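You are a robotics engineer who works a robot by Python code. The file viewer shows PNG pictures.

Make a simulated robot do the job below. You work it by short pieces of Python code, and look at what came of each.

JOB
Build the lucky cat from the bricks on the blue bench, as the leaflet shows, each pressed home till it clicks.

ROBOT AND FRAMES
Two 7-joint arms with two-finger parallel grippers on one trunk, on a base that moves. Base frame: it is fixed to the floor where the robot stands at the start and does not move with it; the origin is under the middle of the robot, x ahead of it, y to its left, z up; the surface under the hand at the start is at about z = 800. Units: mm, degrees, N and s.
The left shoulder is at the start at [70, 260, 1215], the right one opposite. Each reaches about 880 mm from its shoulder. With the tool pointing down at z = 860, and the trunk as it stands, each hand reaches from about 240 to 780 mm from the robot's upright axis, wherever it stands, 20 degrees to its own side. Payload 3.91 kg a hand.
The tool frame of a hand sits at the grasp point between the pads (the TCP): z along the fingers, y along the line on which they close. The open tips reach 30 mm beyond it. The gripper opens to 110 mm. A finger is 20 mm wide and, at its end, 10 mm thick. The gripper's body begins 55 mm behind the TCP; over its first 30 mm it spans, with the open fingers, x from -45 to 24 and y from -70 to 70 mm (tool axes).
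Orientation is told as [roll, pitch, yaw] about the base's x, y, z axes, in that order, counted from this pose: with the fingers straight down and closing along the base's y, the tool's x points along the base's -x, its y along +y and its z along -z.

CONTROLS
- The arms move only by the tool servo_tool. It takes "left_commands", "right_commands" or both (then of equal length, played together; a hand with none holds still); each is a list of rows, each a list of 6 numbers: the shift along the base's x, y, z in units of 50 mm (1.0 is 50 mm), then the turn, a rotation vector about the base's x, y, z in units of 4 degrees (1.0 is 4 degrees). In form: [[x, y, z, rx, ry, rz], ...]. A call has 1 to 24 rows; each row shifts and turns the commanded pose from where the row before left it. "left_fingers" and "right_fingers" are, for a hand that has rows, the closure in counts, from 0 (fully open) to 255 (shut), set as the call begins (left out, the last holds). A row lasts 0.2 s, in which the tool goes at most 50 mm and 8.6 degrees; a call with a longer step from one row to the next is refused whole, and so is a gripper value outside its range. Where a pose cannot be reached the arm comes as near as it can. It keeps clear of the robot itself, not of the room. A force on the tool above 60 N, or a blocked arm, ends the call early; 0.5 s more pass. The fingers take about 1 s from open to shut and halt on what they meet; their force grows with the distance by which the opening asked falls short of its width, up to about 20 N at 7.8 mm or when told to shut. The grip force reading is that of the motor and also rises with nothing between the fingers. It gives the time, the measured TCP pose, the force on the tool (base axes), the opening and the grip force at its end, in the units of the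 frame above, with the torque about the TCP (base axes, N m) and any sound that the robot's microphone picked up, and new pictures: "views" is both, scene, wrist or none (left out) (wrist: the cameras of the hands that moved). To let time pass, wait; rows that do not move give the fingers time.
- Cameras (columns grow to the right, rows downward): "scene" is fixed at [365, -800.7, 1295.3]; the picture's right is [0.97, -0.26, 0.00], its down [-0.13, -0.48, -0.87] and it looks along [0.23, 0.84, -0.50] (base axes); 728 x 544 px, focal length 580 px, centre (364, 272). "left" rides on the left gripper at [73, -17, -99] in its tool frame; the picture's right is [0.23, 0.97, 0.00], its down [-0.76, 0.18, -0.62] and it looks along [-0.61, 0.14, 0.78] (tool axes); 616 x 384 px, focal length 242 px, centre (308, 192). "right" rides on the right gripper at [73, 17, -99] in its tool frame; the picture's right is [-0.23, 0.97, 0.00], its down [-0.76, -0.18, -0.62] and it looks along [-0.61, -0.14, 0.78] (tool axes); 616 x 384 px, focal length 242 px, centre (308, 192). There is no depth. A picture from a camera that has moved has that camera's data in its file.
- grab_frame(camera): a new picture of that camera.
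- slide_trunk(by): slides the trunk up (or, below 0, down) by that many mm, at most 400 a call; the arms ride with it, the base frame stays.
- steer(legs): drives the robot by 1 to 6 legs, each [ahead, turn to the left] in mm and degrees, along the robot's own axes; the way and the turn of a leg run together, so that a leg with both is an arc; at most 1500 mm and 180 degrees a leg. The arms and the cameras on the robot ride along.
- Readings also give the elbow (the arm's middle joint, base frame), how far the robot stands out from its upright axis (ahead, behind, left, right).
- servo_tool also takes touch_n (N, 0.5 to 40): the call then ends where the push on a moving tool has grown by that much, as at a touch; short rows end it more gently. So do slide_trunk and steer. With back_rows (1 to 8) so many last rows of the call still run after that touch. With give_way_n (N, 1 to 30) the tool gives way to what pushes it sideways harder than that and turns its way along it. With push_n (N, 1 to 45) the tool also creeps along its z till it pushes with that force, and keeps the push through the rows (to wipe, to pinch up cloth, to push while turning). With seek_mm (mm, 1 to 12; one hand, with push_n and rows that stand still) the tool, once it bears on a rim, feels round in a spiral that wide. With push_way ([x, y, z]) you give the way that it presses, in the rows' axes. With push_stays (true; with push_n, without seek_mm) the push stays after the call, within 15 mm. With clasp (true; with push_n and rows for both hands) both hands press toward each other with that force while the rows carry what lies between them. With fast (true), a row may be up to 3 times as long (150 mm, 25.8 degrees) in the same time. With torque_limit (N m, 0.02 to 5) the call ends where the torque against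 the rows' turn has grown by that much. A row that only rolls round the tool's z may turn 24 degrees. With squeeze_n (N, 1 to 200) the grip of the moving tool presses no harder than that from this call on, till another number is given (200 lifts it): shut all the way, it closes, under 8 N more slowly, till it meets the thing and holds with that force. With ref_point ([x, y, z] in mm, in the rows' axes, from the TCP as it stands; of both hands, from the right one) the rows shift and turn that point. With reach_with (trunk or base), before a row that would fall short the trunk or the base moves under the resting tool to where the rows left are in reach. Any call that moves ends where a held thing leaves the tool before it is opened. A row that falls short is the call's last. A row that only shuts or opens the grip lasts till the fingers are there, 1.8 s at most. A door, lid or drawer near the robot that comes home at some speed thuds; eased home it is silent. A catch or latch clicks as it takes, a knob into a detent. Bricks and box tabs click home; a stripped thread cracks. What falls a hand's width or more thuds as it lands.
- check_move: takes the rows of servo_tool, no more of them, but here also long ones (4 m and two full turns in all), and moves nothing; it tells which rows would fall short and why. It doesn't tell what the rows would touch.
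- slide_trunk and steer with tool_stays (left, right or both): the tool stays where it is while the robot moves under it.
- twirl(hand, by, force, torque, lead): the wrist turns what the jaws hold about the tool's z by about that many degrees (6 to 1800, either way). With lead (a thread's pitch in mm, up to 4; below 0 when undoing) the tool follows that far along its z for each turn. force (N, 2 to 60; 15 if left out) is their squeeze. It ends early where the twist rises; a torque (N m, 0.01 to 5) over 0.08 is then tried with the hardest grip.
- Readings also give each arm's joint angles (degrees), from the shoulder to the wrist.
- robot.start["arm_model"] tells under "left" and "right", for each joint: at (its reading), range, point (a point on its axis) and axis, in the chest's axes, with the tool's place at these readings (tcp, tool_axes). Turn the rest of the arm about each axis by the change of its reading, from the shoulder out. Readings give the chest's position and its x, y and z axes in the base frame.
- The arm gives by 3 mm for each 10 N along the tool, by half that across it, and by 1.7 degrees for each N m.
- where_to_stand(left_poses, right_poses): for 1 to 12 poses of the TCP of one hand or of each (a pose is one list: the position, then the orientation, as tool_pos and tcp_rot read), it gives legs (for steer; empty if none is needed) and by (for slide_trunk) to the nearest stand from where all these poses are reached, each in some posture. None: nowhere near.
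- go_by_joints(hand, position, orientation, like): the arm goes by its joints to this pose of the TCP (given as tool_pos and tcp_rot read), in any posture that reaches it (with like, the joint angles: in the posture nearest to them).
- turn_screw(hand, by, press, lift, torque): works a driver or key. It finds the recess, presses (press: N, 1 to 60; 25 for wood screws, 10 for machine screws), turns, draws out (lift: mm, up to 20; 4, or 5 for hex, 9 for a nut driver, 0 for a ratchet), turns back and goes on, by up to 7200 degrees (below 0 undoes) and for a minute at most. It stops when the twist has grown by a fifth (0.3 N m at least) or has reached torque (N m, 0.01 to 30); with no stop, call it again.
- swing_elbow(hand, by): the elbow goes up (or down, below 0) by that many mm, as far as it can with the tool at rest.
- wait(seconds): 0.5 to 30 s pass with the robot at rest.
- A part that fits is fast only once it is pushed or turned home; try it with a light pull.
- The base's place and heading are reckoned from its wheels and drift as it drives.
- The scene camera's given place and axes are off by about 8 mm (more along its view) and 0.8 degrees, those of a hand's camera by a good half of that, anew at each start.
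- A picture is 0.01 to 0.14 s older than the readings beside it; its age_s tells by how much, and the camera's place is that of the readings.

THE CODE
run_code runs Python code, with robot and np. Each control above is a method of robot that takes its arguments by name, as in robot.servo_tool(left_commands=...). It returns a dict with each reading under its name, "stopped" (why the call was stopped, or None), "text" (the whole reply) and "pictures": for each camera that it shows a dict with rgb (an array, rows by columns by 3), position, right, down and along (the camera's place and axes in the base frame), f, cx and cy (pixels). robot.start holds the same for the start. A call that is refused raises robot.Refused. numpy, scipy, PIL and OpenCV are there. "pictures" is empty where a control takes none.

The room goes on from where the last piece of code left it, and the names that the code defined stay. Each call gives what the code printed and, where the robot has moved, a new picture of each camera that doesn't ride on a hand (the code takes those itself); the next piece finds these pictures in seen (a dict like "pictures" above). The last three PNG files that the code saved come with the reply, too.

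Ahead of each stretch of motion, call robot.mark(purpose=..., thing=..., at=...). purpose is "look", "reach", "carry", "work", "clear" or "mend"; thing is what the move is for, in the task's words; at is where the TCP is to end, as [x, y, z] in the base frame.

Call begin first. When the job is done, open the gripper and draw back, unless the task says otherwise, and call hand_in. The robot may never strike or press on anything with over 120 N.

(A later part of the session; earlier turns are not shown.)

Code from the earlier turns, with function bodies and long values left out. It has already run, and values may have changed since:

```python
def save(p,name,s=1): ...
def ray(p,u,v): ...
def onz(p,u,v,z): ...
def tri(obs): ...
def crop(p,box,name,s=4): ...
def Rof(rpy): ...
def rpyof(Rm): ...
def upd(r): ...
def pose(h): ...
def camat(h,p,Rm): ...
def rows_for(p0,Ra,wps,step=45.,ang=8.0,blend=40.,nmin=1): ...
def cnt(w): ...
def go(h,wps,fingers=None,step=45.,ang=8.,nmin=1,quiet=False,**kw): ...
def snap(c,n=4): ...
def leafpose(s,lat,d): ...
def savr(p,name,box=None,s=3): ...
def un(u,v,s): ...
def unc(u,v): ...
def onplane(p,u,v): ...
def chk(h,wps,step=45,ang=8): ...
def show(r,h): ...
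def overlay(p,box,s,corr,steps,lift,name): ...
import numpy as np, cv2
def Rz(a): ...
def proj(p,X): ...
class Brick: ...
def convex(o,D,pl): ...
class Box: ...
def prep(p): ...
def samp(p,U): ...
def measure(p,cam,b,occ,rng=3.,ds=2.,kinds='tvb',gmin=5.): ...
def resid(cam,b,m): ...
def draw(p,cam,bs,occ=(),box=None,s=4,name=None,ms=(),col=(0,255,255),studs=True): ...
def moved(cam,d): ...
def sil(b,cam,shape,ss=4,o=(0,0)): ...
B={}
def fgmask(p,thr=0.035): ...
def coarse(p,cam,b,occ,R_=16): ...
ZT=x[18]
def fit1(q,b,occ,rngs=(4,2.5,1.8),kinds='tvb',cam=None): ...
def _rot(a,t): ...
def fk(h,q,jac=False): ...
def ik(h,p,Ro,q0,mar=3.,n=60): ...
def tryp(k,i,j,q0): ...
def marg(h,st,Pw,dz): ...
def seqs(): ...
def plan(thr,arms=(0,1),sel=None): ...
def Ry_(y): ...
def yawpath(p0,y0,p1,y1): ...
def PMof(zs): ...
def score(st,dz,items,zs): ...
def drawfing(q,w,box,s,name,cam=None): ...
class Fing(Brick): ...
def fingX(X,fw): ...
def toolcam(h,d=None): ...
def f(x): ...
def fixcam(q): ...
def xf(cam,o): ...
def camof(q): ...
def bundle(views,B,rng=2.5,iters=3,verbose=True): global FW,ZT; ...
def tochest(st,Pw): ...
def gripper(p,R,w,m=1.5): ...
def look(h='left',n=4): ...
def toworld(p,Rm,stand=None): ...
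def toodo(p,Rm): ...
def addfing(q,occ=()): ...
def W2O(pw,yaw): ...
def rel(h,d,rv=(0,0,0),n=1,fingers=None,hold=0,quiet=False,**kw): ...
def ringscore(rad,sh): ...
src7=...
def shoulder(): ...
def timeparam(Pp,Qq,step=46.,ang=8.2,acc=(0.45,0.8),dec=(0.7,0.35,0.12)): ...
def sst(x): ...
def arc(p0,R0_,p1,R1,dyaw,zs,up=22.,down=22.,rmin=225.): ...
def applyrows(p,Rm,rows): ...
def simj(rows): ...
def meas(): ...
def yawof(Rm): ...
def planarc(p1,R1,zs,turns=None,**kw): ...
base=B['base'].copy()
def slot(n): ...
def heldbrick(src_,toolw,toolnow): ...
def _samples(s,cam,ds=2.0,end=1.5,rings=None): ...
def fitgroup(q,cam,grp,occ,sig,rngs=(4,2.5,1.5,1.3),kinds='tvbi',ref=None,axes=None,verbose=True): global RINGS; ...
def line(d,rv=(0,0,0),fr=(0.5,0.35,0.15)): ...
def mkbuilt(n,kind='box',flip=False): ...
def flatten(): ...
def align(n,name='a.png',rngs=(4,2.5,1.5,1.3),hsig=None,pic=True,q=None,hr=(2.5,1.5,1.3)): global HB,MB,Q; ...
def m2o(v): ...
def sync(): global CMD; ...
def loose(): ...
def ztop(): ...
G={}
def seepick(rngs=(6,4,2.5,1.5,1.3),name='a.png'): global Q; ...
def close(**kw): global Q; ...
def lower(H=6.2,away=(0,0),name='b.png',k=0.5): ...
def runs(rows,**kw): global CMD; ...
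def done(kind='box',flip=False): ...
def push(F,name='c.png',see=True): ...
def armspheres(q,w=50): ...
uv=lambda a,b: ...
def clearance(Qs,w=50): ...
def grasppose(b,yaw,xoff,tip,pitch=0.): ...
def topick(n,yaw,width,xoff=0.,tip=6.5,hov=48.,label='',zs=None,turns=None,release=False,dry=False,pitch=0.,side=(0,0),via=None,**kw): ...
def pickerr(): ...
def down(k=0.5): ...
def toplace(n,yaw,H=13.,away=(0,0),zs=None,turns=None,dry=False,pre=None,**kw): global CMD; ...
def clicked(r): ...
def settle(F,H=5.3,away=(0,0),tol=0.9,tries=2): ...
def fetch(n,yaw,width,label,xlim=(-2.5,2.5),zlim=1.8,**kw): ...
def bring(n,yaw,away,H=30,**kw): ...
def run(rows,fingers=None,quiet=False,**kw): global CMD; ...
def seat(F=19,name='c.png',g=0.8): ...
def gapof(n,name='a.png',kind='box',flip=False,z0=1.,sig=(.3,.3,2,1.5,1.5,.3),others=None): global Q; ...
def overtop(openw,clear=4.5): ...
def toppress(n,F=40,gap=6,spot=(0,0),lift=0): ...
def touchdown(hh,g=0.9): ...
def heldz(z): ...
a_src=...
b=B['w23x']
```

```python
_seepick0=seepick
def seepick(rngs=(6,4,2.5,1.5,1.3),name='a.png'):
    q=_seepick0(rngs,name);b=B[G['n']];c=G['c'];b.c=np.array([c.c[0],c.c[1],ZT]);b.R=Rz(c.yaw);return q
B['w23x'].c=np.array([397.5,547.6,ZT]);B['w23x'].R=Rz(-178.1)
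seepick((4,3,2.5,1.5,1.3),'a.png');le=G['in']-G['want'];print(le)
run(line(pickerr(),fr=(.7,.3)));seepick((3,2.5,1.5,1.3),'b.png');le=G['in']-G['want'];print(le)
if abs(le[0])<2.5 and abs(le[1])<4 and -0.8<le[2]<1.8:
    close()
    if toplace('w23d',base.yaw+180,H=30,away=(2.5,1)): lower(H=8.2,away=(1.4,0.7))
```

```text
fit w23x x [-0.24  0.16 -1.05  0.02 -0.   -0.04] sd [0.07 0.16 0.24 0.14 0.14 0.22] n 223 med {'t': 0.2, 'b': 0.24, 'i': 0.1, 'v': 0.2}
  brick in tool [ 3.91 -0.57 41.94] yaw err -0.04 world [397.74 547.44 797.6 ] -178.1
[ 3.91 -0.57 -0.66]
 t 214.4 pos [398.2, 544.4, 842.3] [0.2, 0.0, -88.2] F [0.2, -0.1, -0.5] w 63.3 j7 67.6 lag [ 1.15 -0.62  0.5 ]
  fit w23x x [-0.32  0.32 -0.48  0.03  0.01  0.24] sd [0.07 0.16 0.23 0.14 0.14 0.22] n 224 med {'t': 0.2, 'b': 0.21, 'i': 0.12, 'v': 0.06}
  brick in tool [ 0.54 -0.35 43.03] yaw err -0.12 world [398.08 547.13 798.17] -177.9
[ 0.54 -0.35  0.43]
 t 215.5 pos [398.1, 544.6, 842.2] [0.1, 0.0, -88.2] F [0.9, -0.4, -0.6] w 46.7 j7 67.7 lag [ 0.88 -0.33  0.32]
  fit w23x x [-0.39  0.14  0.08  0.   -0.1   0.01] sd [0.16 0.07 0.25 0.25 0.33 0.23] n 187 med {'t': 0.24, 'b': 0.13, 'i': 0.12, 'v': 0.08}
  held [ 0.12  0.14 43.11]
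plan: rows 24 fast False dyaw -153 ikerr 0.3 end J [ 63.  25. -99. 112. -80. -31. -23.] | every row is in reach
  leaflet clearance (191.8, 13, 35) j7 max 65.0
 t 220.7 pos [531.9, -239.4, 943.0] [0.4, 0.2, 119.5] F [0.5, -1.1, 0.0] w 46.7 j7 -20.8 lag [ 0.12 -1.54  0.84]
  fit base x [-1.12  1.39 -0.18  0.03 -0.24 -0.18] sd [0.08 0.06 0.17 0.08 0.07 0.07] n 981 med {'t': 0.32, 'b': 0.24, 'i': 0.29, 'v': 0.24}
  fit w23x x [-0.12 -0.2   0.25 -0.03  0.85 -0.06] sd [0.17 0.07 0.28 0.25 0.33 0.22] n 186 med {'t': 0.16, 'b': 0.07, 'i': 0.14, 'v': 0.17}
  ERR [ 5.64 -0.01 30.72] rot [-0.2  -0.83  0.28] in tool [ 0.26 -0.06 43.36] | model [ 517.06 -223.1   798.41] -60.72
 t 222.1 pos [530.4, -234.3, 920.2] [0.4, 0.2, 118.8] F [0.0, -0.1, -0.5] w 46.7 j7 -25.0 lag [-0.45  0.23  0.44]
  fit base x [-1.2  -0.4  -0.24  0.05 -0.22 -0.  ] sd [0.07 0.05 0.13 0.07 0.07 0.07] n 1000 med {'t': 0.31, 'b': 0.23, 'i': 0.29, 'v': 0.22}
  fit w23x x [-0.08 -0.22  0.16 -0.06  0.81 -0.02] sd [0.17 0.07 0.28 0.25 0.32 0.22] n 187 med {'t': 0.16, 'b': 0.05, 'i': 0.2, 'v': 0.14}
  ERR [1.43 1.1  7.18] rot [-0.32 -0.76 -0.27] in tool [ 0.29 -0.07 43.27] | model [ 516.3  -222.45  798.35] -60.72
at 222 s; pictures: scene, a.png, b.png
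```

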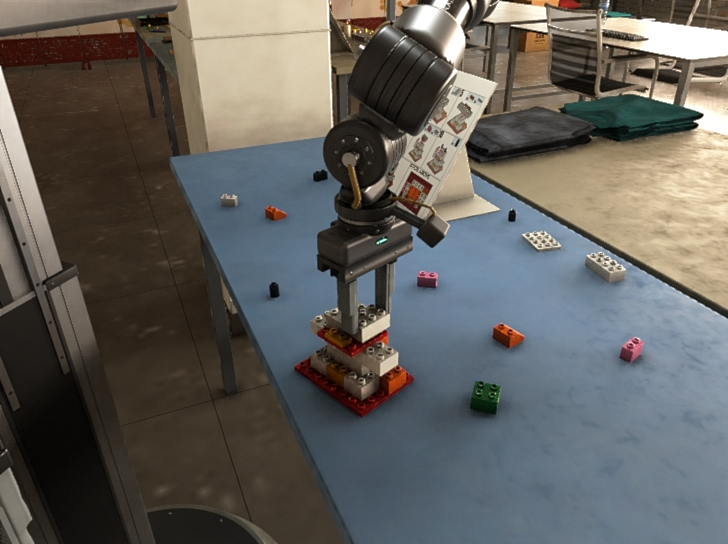

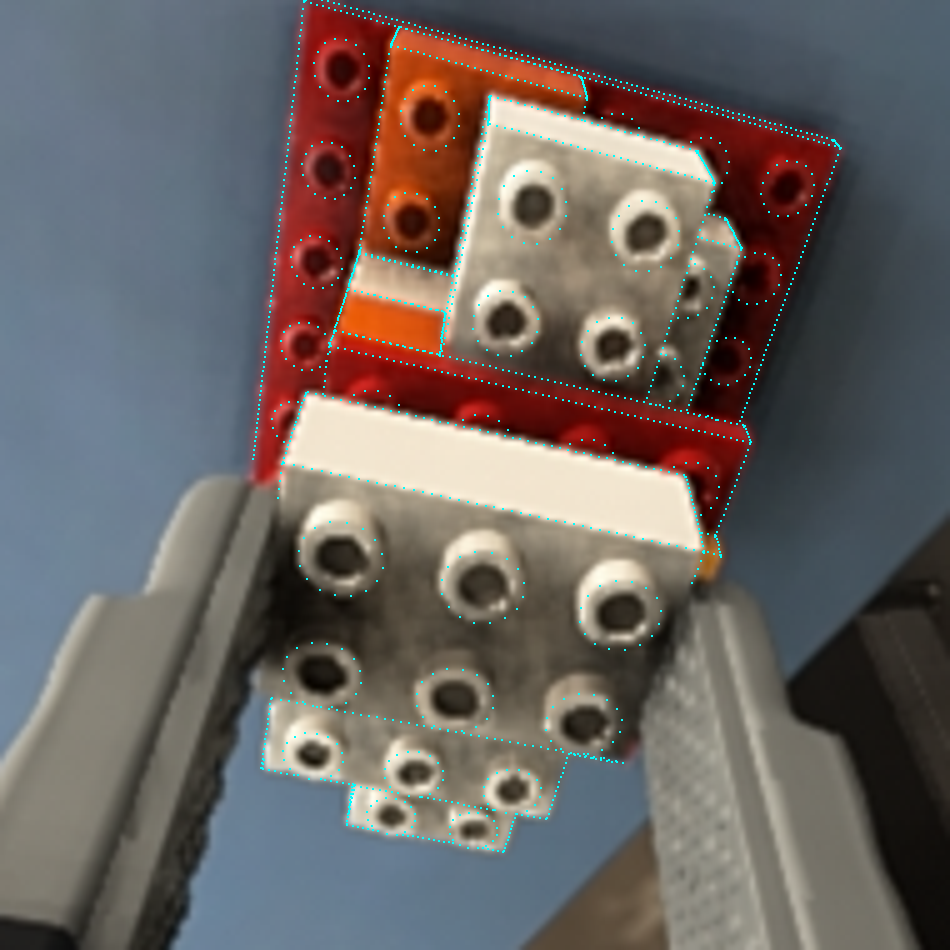

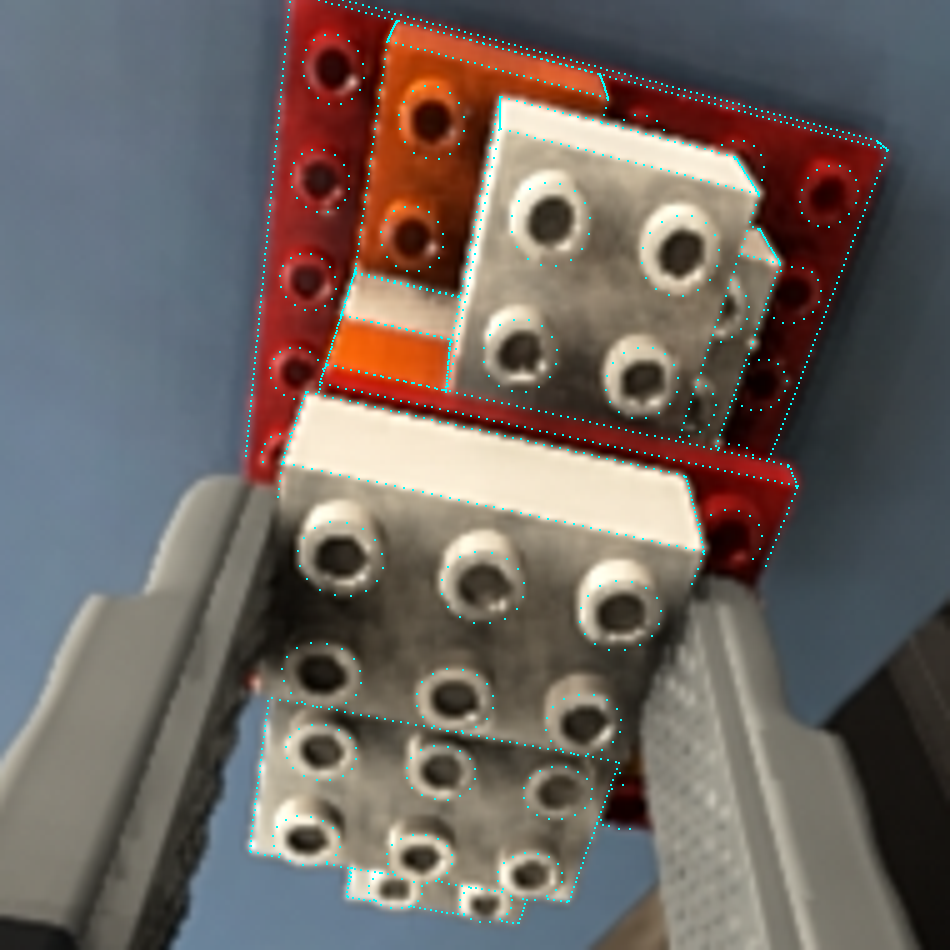

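```python
G['e']=(G['e'][0]*[1.1,0.75,1],G['e'][1]);r=seat(20,g=1.0)
```

```text
t 224.6 pos [529.0, -234.7, 911.2] [0.4, 0.4, 119.5] F [0.6, -0.6, 0.0] w 46.7 j7 -25.7 lag [-0.29 -1.17 10.05]
   >> heard: click
   >> stopped in row 10 (left hand): the force on the tool changed by as much as was asked; the commanded pose now lies on the row's line, as far along as t
  fit base x [ 0.74  0.36 -0.16  0.02 -0.09  0.38] sd [0.06 0.05 0.12 0.07 0.06 0.06] n 1003 med {'t': 0.37, 'b': 0.17, 'i': 0.22, 'v': 0.13}
  fit w23x x [-0.23 -0.17  0.29  0.11  0.82 -0.21] sd [0.19 0.07 0.32 0.31 0.37 0.23] n 174 med {'t': 0.17, 'b': 0.21, 'i': 0.19, 'v': 0.19}
  ERR [ 0.   -0.17 -0.74] rot [-0.12 -1.02  0.12] in tool [ 0.14 -0.07 43.4 ] | model [ 516.99 -223.11  798.47] -60.34
at 225 s; pictures: scene, c.png
```

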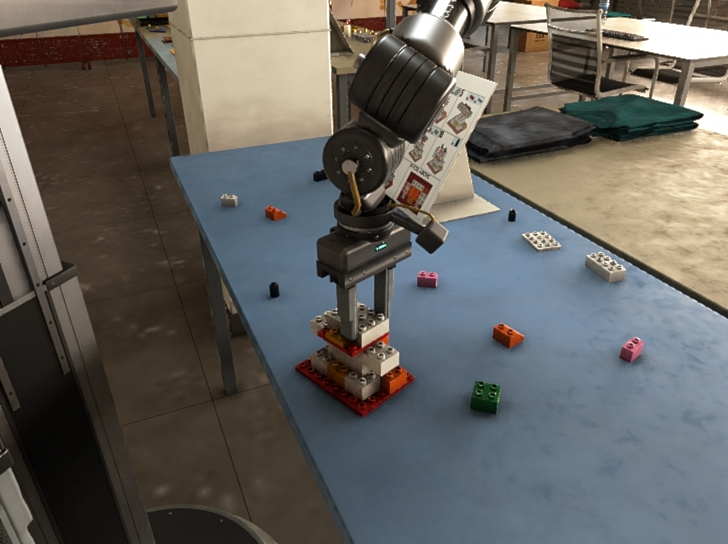

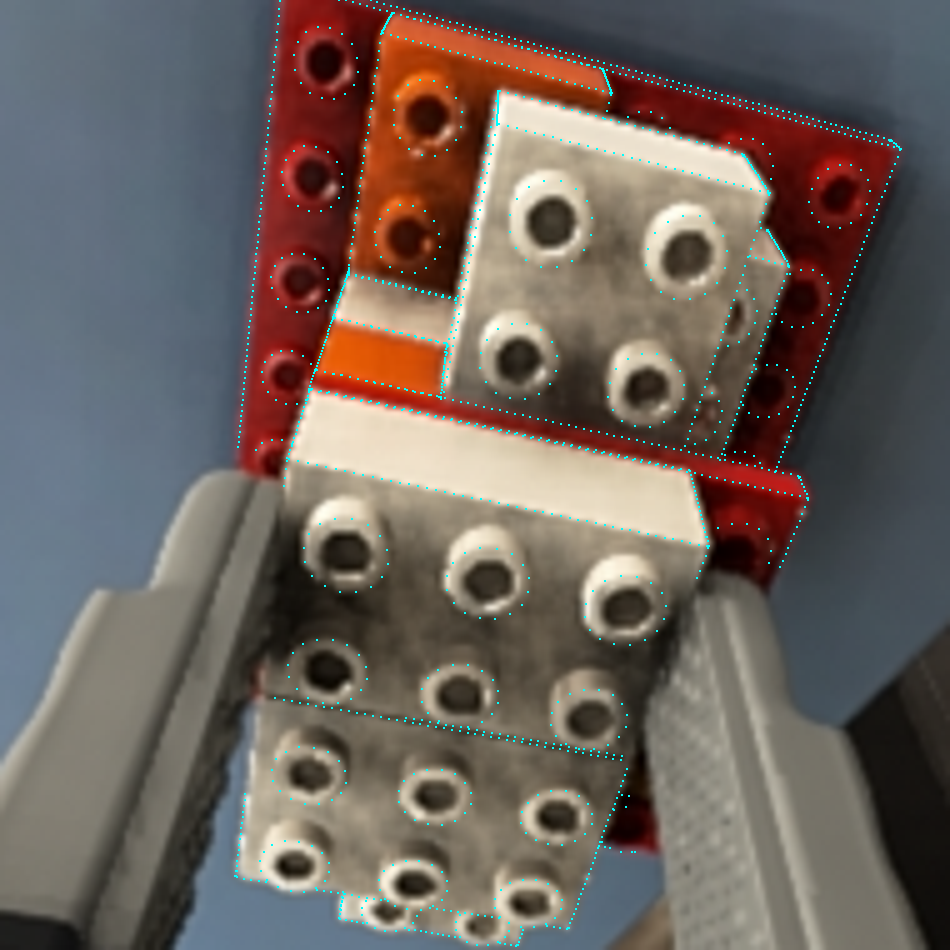

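```python
done()
if fetch('w12',B['w12'].yaw+90,48,'white 1x2 brick',tip=6.5,release=56,up=18,xlim=(-1.6,1.6)):
    if toplace('w12',base.yaw+180,H=13,away=(-1,0),down=32): lower(H=6.0)
```

```text
plan: rows 20 fast False dyaw 125 ikerr 0.2 end J [  -0.   72. -144.   93.   55.  -20.   11.] | every row is in reach
  leaflet clearance (187.2, 8, 35) J at grasp [  -1.   66. -142.   84.   52.  -21.   18.] j7 max 33.0
 t 229.7 pos [399.5, 398.7, 882.3] [0.3, 0.2, -116.1] F [0.2, 0.6, -0.6] w 47.4 j7 6.8 lag [-2.27  1.82 -0.93]
  fit w12 x [ 0.24 -1.38 -0.24  0.01 -0.01 -0.26] sd [0.1  0.27 0.53 0.15 0.15 0.56] n 143 med {'t': 0.15, 'b': 0.23, 'i': 0.14, 'v': 0.12}
  brick in tool [ 0.1   1.21 83.95] yaw err 0.3 world [402.1  399.69 798.42] 153.8
 t 230.9 pos [401.8, 399.3, 836.4] [0.4, 0.1, -116.5] F [-0.8, -0.5, 0.0] w 47.4 j7 11.6 lag [-0.55  1.89  0.76]
  fit w12 x [ 0.4   0.8  -0.83 -0.02  0.   -0.03] sd [0.09 0.26 0.4  0.15 0.15 0.53] n 128 med {'t': 0.3, 'b': 0.07, 'i': 0.18, 'v': 0.09}
  brick in tool [-2.26 -0.98 37.71] yaw err -0.23 world [401.39 399.15 797.83] 153.8
  left over [-2.26 -0.98  1.21]
 t 231.4 pos [401.0, 397.2, 834.7] [0.4, 0.1, -116.4] F [0.4, 0.0, -0.5] w 47.4 j7 11.4 lag [0.61 1.09 0.17]
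  fit w12 x [-0.27  0.04 -0.82 -0.01 -0.    0.05] sd [0.09 0.25 0.4  0.15 0.15 0.53] n 129 med {'t': 0.29, 'b': 0.05, 'i': 0.29, 'v': 0.08}
  brick in tool [ 0.   -0.19 36.91] yaw err -0.3 world [401.62 398.99 797.83] 153.9
  left over [ 0.   -0.19  0.41]
 t 232.4 pos [401.2, 397.2, 834.5] [0.4, 0.1, -116.4] F [1.1, -0.7, -0.2] w 30.5 j7 11.5 lag [ 0.72  0.92 -0.06]
  fit w12 x [-0.36  0.    0.21  0.02  0.31 -0.05] sd [0.28 0.21 0.45 0.29 0.47 0.35] n 77 med {'t': 0.25, 'b': 0.08, 'i': 0.3}
  held [-0.29 -0.   37.12]
plan: rows 20 fast False dyaw -124 ikerr 0.1 end J [  57.   27. -105.  120.  -79.  -41.  -17.] | every row is in reach
  leaflet clearance (189.8, 9, 35) j7 max 40.0
 t 236.9 pos [486.9, -177.0, 913.3] [0.0, 0.2, 119.7] F [-0.2, -0.9, 0.5] w 30.5 j7 -14.6 lag [-0.75 -1.51  0.53]
  fit base x [-0.44  1.26 -0.27 -0.19 -0.06 -0.07] sd [0.05 0.07 0.14 0.06 0.1  0.07] n 486 med {'t': 0.21, 'i': 0.2, 'b': 0.46, 'v': 0.34}
  fit w12 x [-0.28 -0.06  0.59 -0.01  0.43  0.  ] sd [0.38 0.17 0.59 0.29 0.63 0.35] n 78 med {'t': 0.29, 'b': 0.31, 'i': 0.29}
  ERR [ 1.04 -1.37 13.03] rot [ 0.55 -0.63  0.18] in tool [-0.48 -0.07 37.71] | model [ 517.65 -222.3   798.44] -60.41
 t 237.7 pos [489.3, -174.9, 908.7] [0.2, 0.2, 119.3] F [-0.8, 0.3, 0.0] w 30.5 j7 -16.9 lag [ 0.71 -0.1   2.89]
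  fit base x [ 0.14  0.09  0.28  0.08 -0.18  0.03] sd [0.06 0.07 0.14 0.06 0.1  0.07] n 474 med {'t': 0.28, 'i': 0.18, 'b': 0.37, 'v': 0.52}
  fit w12 x [-0.28  0.    0.59  0.    0.35  0.  ] sd [0.39 0.18 0.59 0.29 0.65 0.36] n 79 med {'t': 0.39, 'b': 0.29, 'i': 0.29}
  ERR [0.21 1.45 7.32] rot [ 0.17 -0.55 -0.27] in tool [-0.5  -0.   37.71] | model [ 517.99 -222.49  799.1 ] -60.39
at 238 s; pictures: scene, a.png, b.png
```

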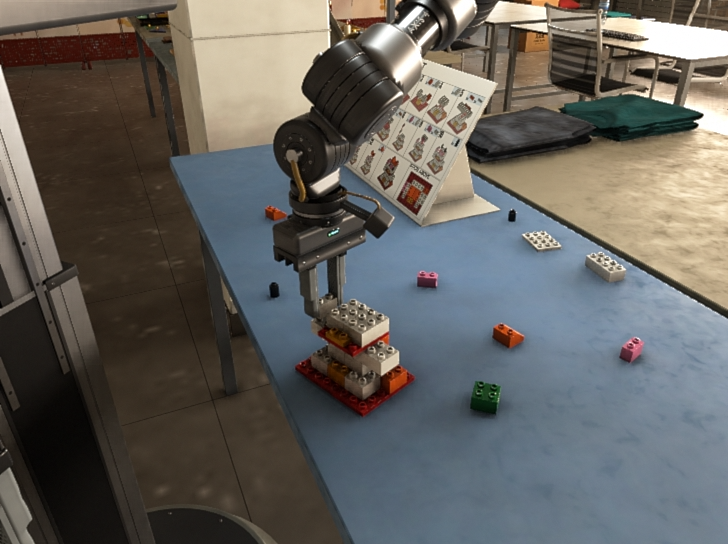

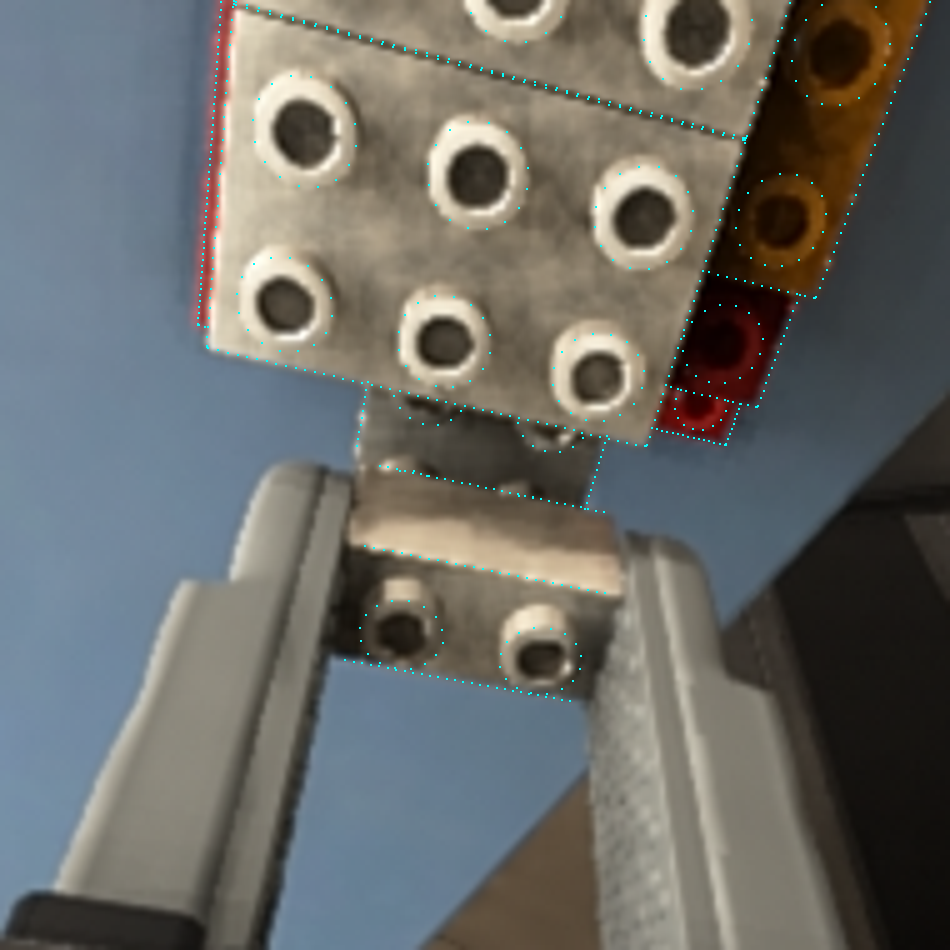

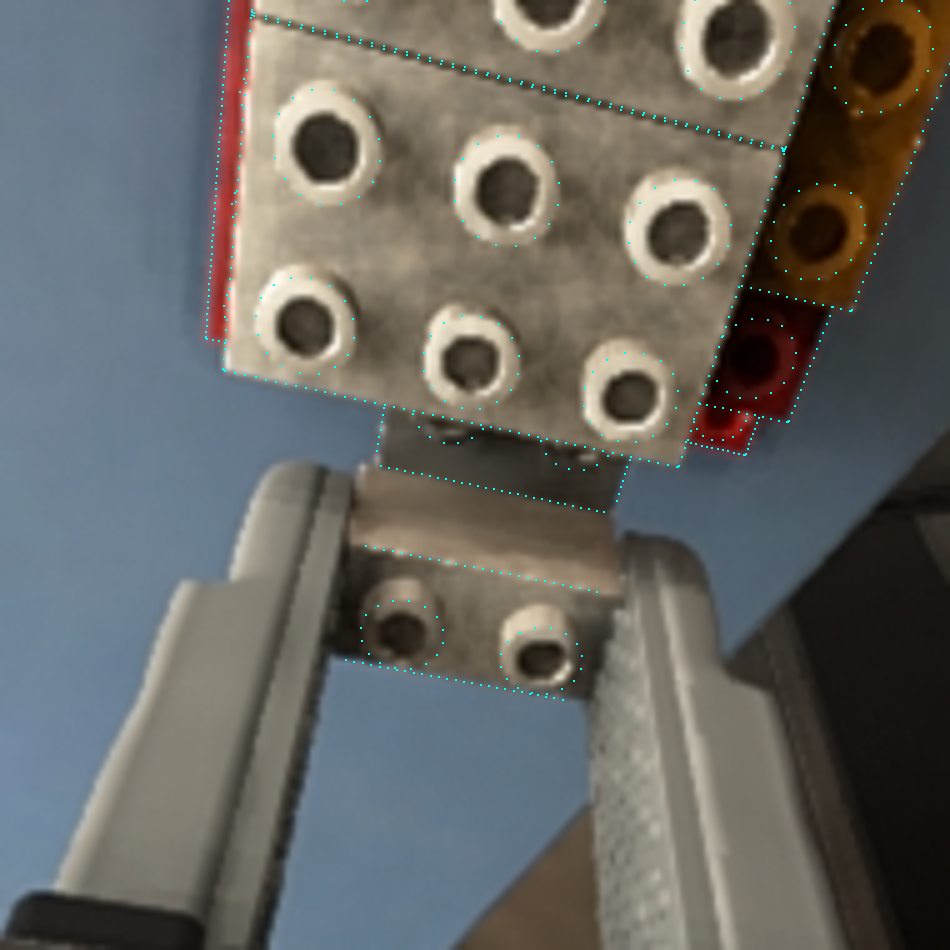

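```python
def seatloop(F,g=0.85,tries=3):
    for i in range(tries):
        r=seat(F,g=g if i==0 else 0.7)
        if clicked(r): print('CLICK');return True
        e_,er=G['e']
        if e_[2]<3.0 or np.abs(er).max()>4 or np.abs(e_[:2]).max()>3: break
    print('no click');return False
seatloop(9,tries=2)
```

```text
t 239.5 pos [486.1, -177.3, 900.4] [0.1, 0.2, 119.6] F [-0.9, 0.4, 0.1] w 30.4 j7 -17.8 lag [-1.44 -2.03  8.47]
   >> heard: click
   >> stopped in row 6 (left hand): the force on the tool changed by as much as was asked; the commanded pose now lies on the row's line, as far along as th
  fit base x [ 0.15 -2.2   0.51  0.08 -0.08  0.25] sd [0.06 0.07 0.14 0.06 0.1  0.07] n 452 med {'t': 0.31, 'i': 0.17, 'b': 0.23, 'v': 0.14}
  fit w12 x [-0.06 -0.07  0.53  0.03  0.68 -0.07] sd [0.63 0.19 0.87 0.38 0.9  0.36] n 56 med {'t': 0.24, 'i': 0.17}
  ERR [-0.27  0.05 -0.79] rot [ 0.2  -0.89 -0.08] in tool [-0.21 -0.08 37.65] | model [ 516.5  -223.62  799.24] -60.13
CLICK
at 240 s; pictures: scene, c.png
```

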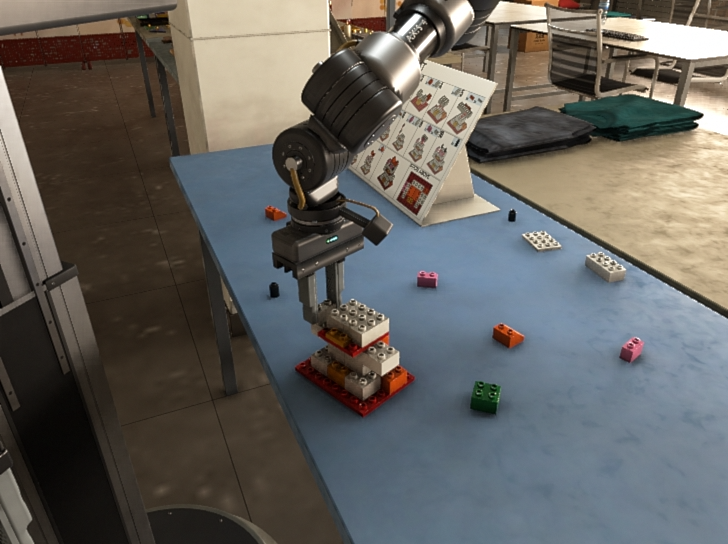

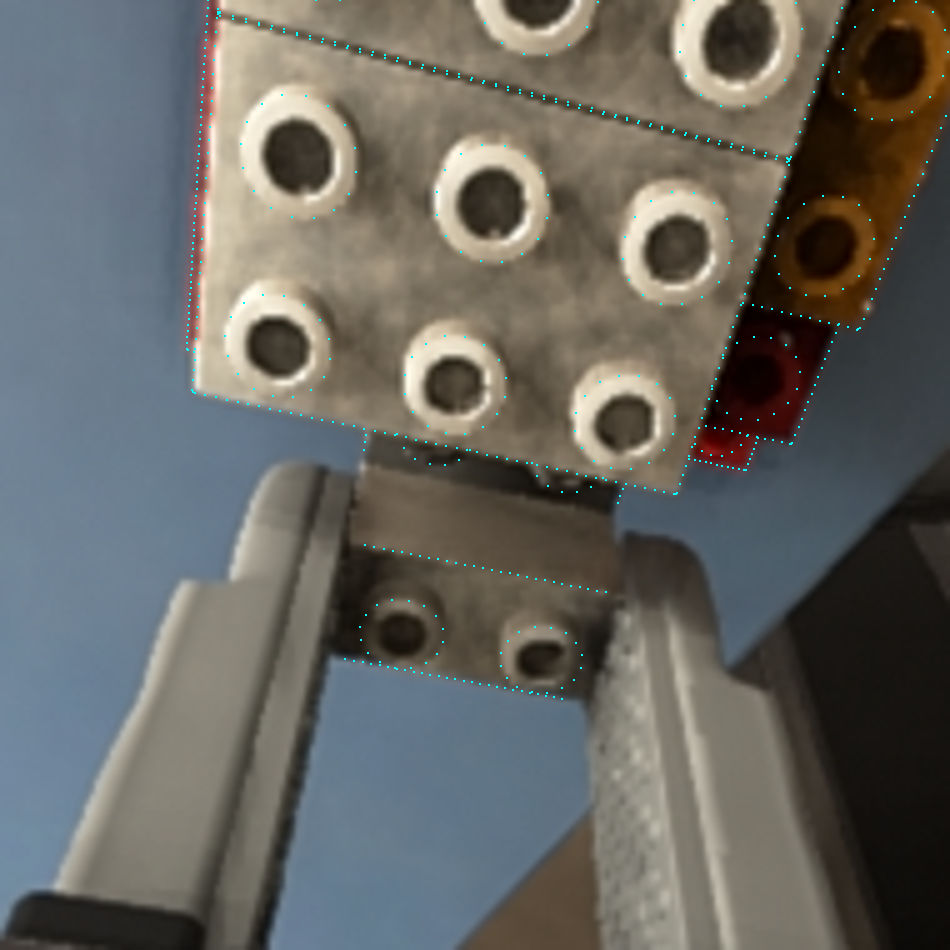

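```python
done()
if fetch('p_a',B['p_a'].yaw-90,48,'pink 1x2 brick',tip=6.5,release=42,up=34,xlim=(-1.8,1.8)):
    if toplace('p12a',base.yaw+180,H=13,away=(-1,0)): lower(H=6.0)
```

```text
plan: rows 11 fast False dyaw -57 ikerr 0.4 end J [  68.   57. -121.  103.  -43.  -21. -127.] | every row is in reach
  leaflet clearance (198.6, 13, 27) J at grasp [  62.   53. -122.   94.  -37.  -20. -130.] j7 max 130.0
 t 242.6 pos [693.7, -38.5, 880.8] [0.2, -0.1, 62.7] F [-0.1, 0.2, 0.7] w 47.5 j7 -127.7 lag [ 2.69 -0.03 -2.34]
  fit p_a x [ 0.92 -0.34 -0.23 -0.    0.01  0.21] sd [0.11 0.28 0.56 0.15 0.15 0.53] n 144 med {'t': 0.1, 'b': 0.4, 'i': 0.18, 'v': 0.39}
  brick in tool [ 0.41  3.27 82.61] yaw err -0.49 world [691.5  -35.28 798.42] 153.3
 t 243.7 pos [689.1, -37.4, 834.8] [0.0, 0.0, 63.1] F [-0.6, -0.6, 0.4] w 47.5 j7 -130.4 lag [-0.25 -0.13 -1.89]
  fit p_a x [ 0.1  -0.12 -0.36 -0.01  0.01 -0.01] sd [0.12 0.34 0.47 0.15 0.15 0.57] n 122 med {'t': 0.11, 'b': 0.6, 'i': 0.21, 'v': 0.19}
  brick in tool [-0.36 -0.33 35.97] yaw err 0.06 world [691.46 -35.13 798.29] 153.3
  left over [-0.36 -0.33 -0.53]
 t 244.5 pos [688.9, -36.1, 834.5] [0.0, 0.0, 63.1] F [-0.3, -0.2, -0.2] w 30.9 j7 -130.4 lag [-0.41  1.19 -1.91]
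  fit p_a x [-0.23 -0.1   0.2  -0.01  0.09  0.  ] sd [0.34 0.18 0.46 0.29 0.58 0.35] n 78 med {'t': 0.31, 'b': 0.35, 'i': 0.2}
  held [-0.58 -0.1  36.16]
plan: rows 11 fast False dyaw 56 ikerr 0.1 end J [  67.   23. -117.  124.  -71.  -38.  -11.] | every row is in reach
  leaflet clearance (205.1, 0, 27) j7 max 129.0
 t 247.2 pos [487.6, -177.1, 933.6] [0.1, 0.2, 119.7] F [-0.5, -0.1, 0.5] w 30.8 j7 -10.4 lag [ 0.56 -0.69  2.58]
  fit base x [ 0.04  0.82  0.98  0.12 -0.01 -0.12] sd [0.05 0.07 0.17 0.07 0.08 0.07] n 588 med {'t': 0.27, 'i': 0.22, 'b': 0.28, 'v': 0.15}
  fit p_a x [-0.35  0.06  0.75  0.01  0.64  0.  ] sd [0.4  0.18 0.59 0.29 0.66 0.36] n 77 med {'t': 0.41, 'b': 0.37, 'i': 0.22}
  ERR [ 0.12  0.1  13.44] rot [-0.23 -0.93 -0.05] in tool [-0.8  -0.04 36.92] | model [ 517.28 -223.23  799.64] -60.26
 t 248.1 pos [488.8, -177.5, 924.1] [0.1, 0.2, 119.7] F [0.6, 0.2, -0.8] w 30.8 j7 -12.5 lag [ 1.12 -0.82  0.14]
  fit base x [ 0.44  0.53 -0.08  0.1  -0.05  0.07] sd [0.04 0.07 0.16 0.06 0.1  0.07] n 556 med {'t': 0.29, 'i': 0.19, 'b': 0.3, 'v': 0.16}
  fit p_a x [-0.4   0.06  0.78  0.02  0.49 -0.02] sd [0.37 0.17 0.59 0.29 0.58 0.35] n 79 med {'t': 0.43, 'b': 0.21, 'i': 0.21}
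  ERR [ 0.66 -0.2   5.16] rot [-0.24 -0.78 -0.09] in tool [-0.88 -0.05 36.94] | model [ 518.19 -223.3   798.62] -60.18
at 248 s; pictures: scene, a.png, b.png
```

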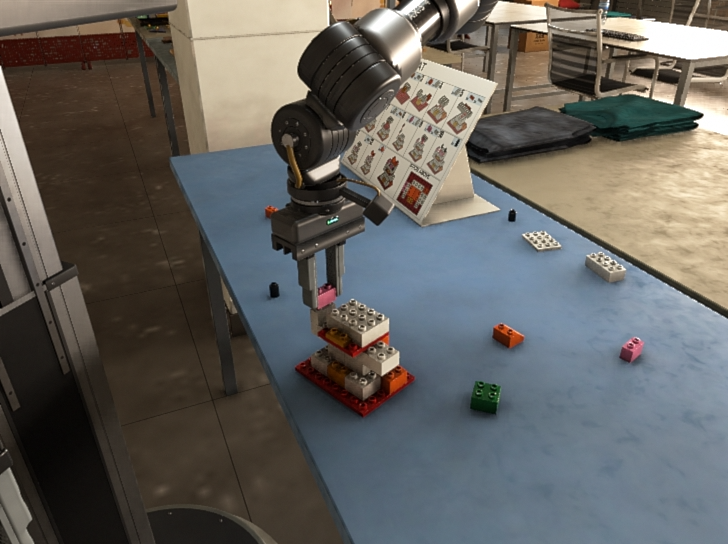

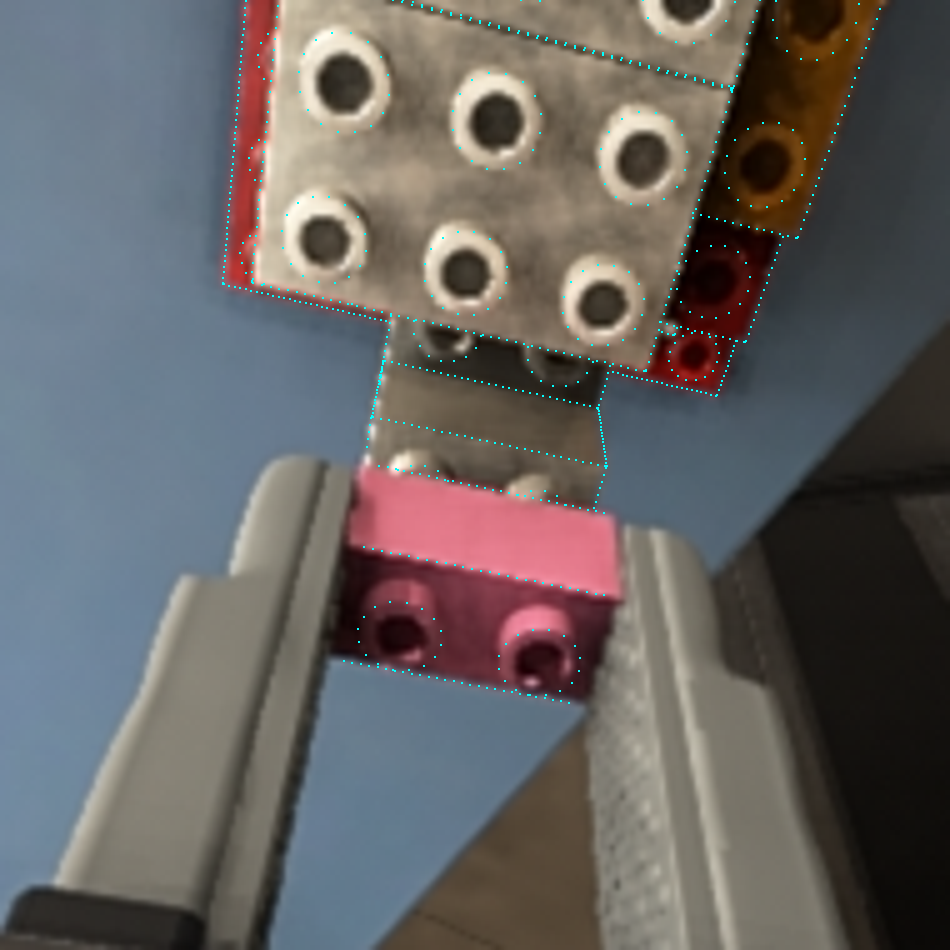

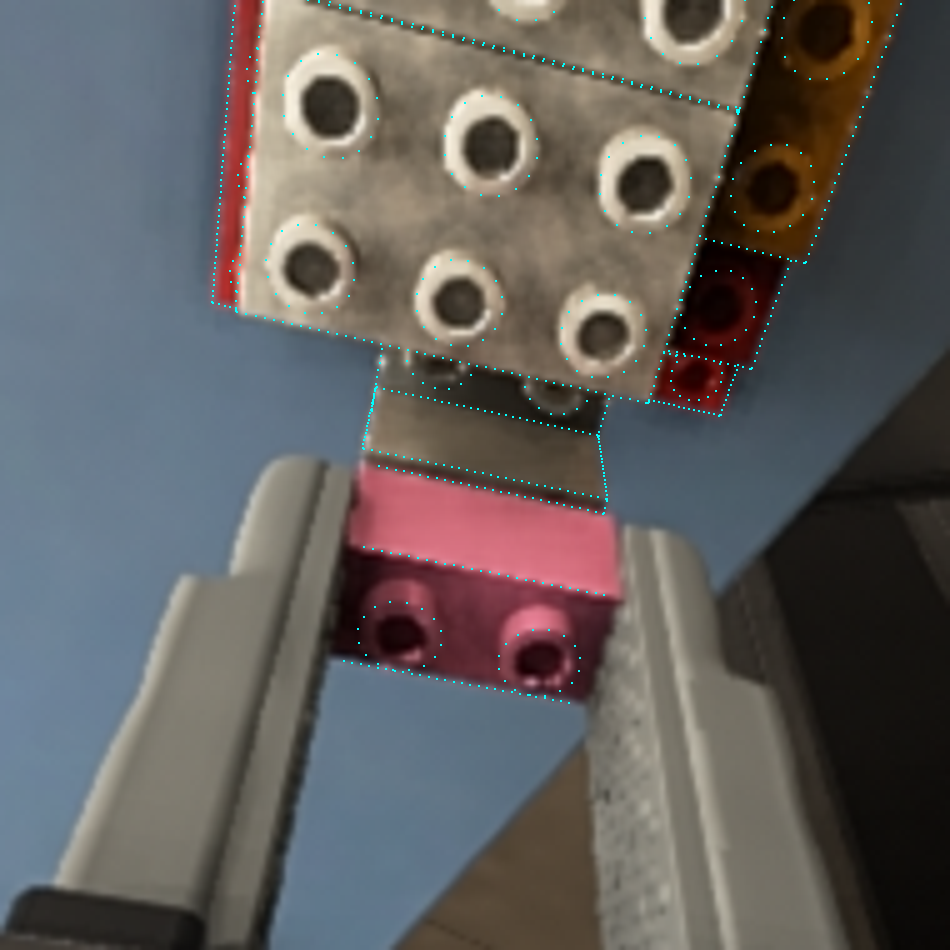

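```python
ok=seatloop(9,tries=2)
```

```text
t 249.9 pos [488.5, -177.2, 922.1] [0.1, 0.2, 119.7] F [0.2, -0.4, -0.1] w 30.8 j7 -13.1 lag [ 0.79 -0.97 10.28]
   >> stopped in row 6 (left hand): the force on the tool changed by as much as was asked; the commanded pose now lies on the row's line, as far along as th
  fit base x [-0.23 -0.67 -0.06  0.12 -0.06 -0.26] sd [0.04 0.07 0.16 0.06 0.1  0.07] n 553 med {'t': 0.26, 'i': 0.21, 'b': 0.3, 'v': 0.21}
  fit p_a x [-1.    0.13  1.87  0.03  0.93 -0.02] sd [0.48 0.18 0.74 0.37 0.64 0.35] n 79 med {'t': 0.24, 'b': 0.28, 'i': 0.15}
  ERR [-0.97 -0.2   1.66] rot [-0.23 -1.1   0.15] in tool [-1.4   0.02 38.04] | model [ 517.47 -223.55  798.65] -60.44
no click
at 250 s; pictures: scene, c.png
```

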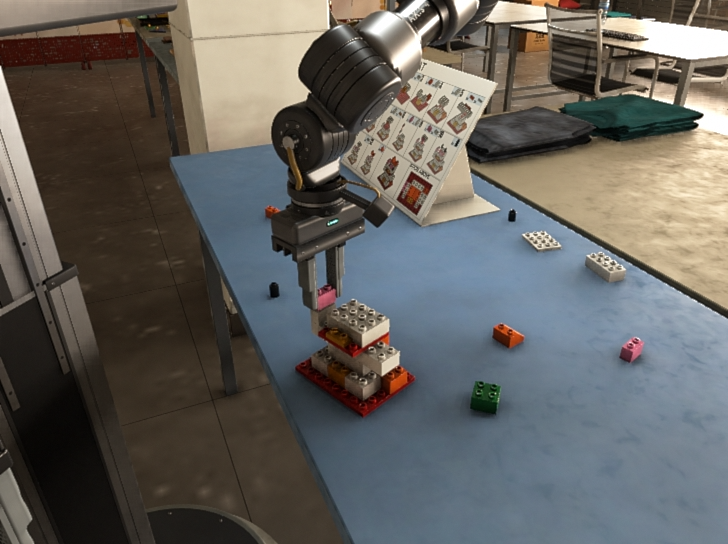

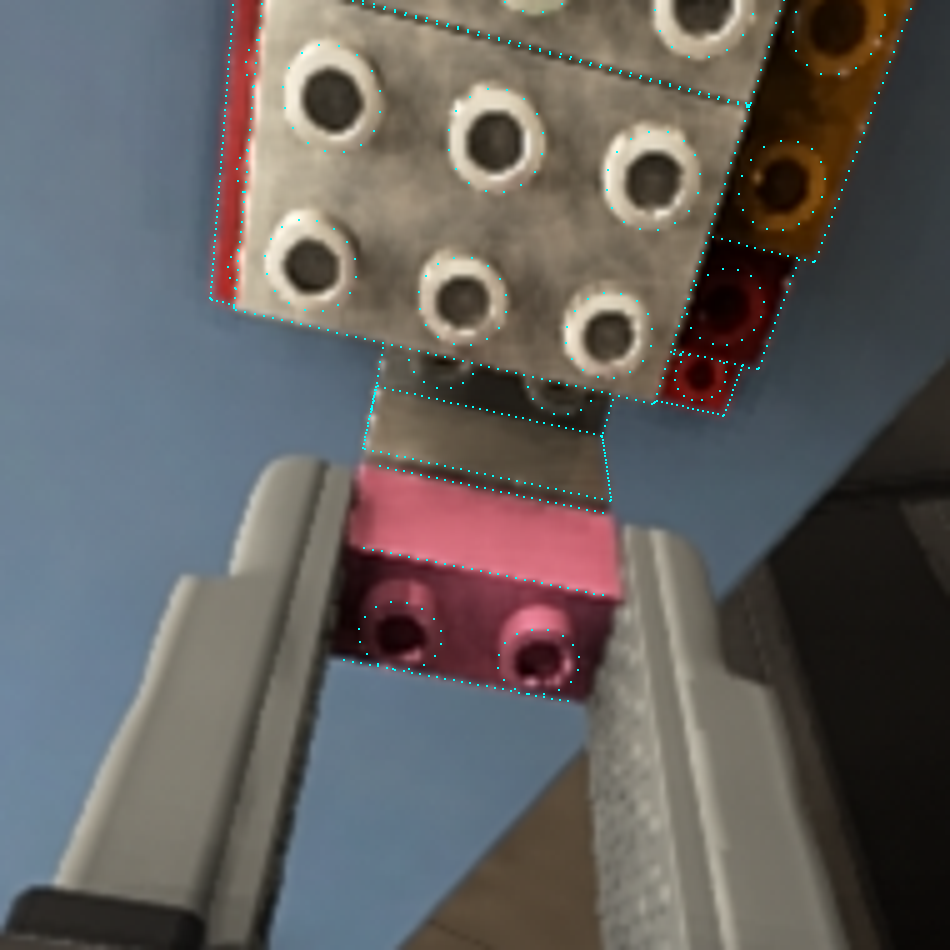

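```python
r=push(11);print(clicked(r))
```

```text
t 251.4 pos [487.6, -176.1, 918.5] [0.1, 0.2, 119.7] F [-0.9, 0.5, -0.4] w 30.8 j7 -14.0 lag [-0.11  0.13  6.9 ]
   >> heard: click
   >> stopped in row 5 (left hand): the force on the tool changed by as much as was asked; the commanded pose now lies on the row's line, as far along as th
  fit base x [-0.48  0.5  -0.07  0.09 -0.08  0.04] sd [0.04 0.07 0.15 0.06 0.1  0.07] n 539 med {'t': 0.24, 'i': 0.22, 'b': 0.33, 'v': 0.26}
  fit p_a x [-0.52  0.08  1.45  0.03  2.28 -0.04] sd [0.8  0.21 1.08 0.37 1.   0.35] n 58 med {'t': 0.11, 'i': 0.32}
  ERR [-0.26 -0.08 -1.64] rot [-0.26 -2.48  0.06] in tool [-0.66 -0.03 37.63] | model [ 517.87 -222.91  798.66] -60.4
True
at 251 s; pictures: scene, c.png
```

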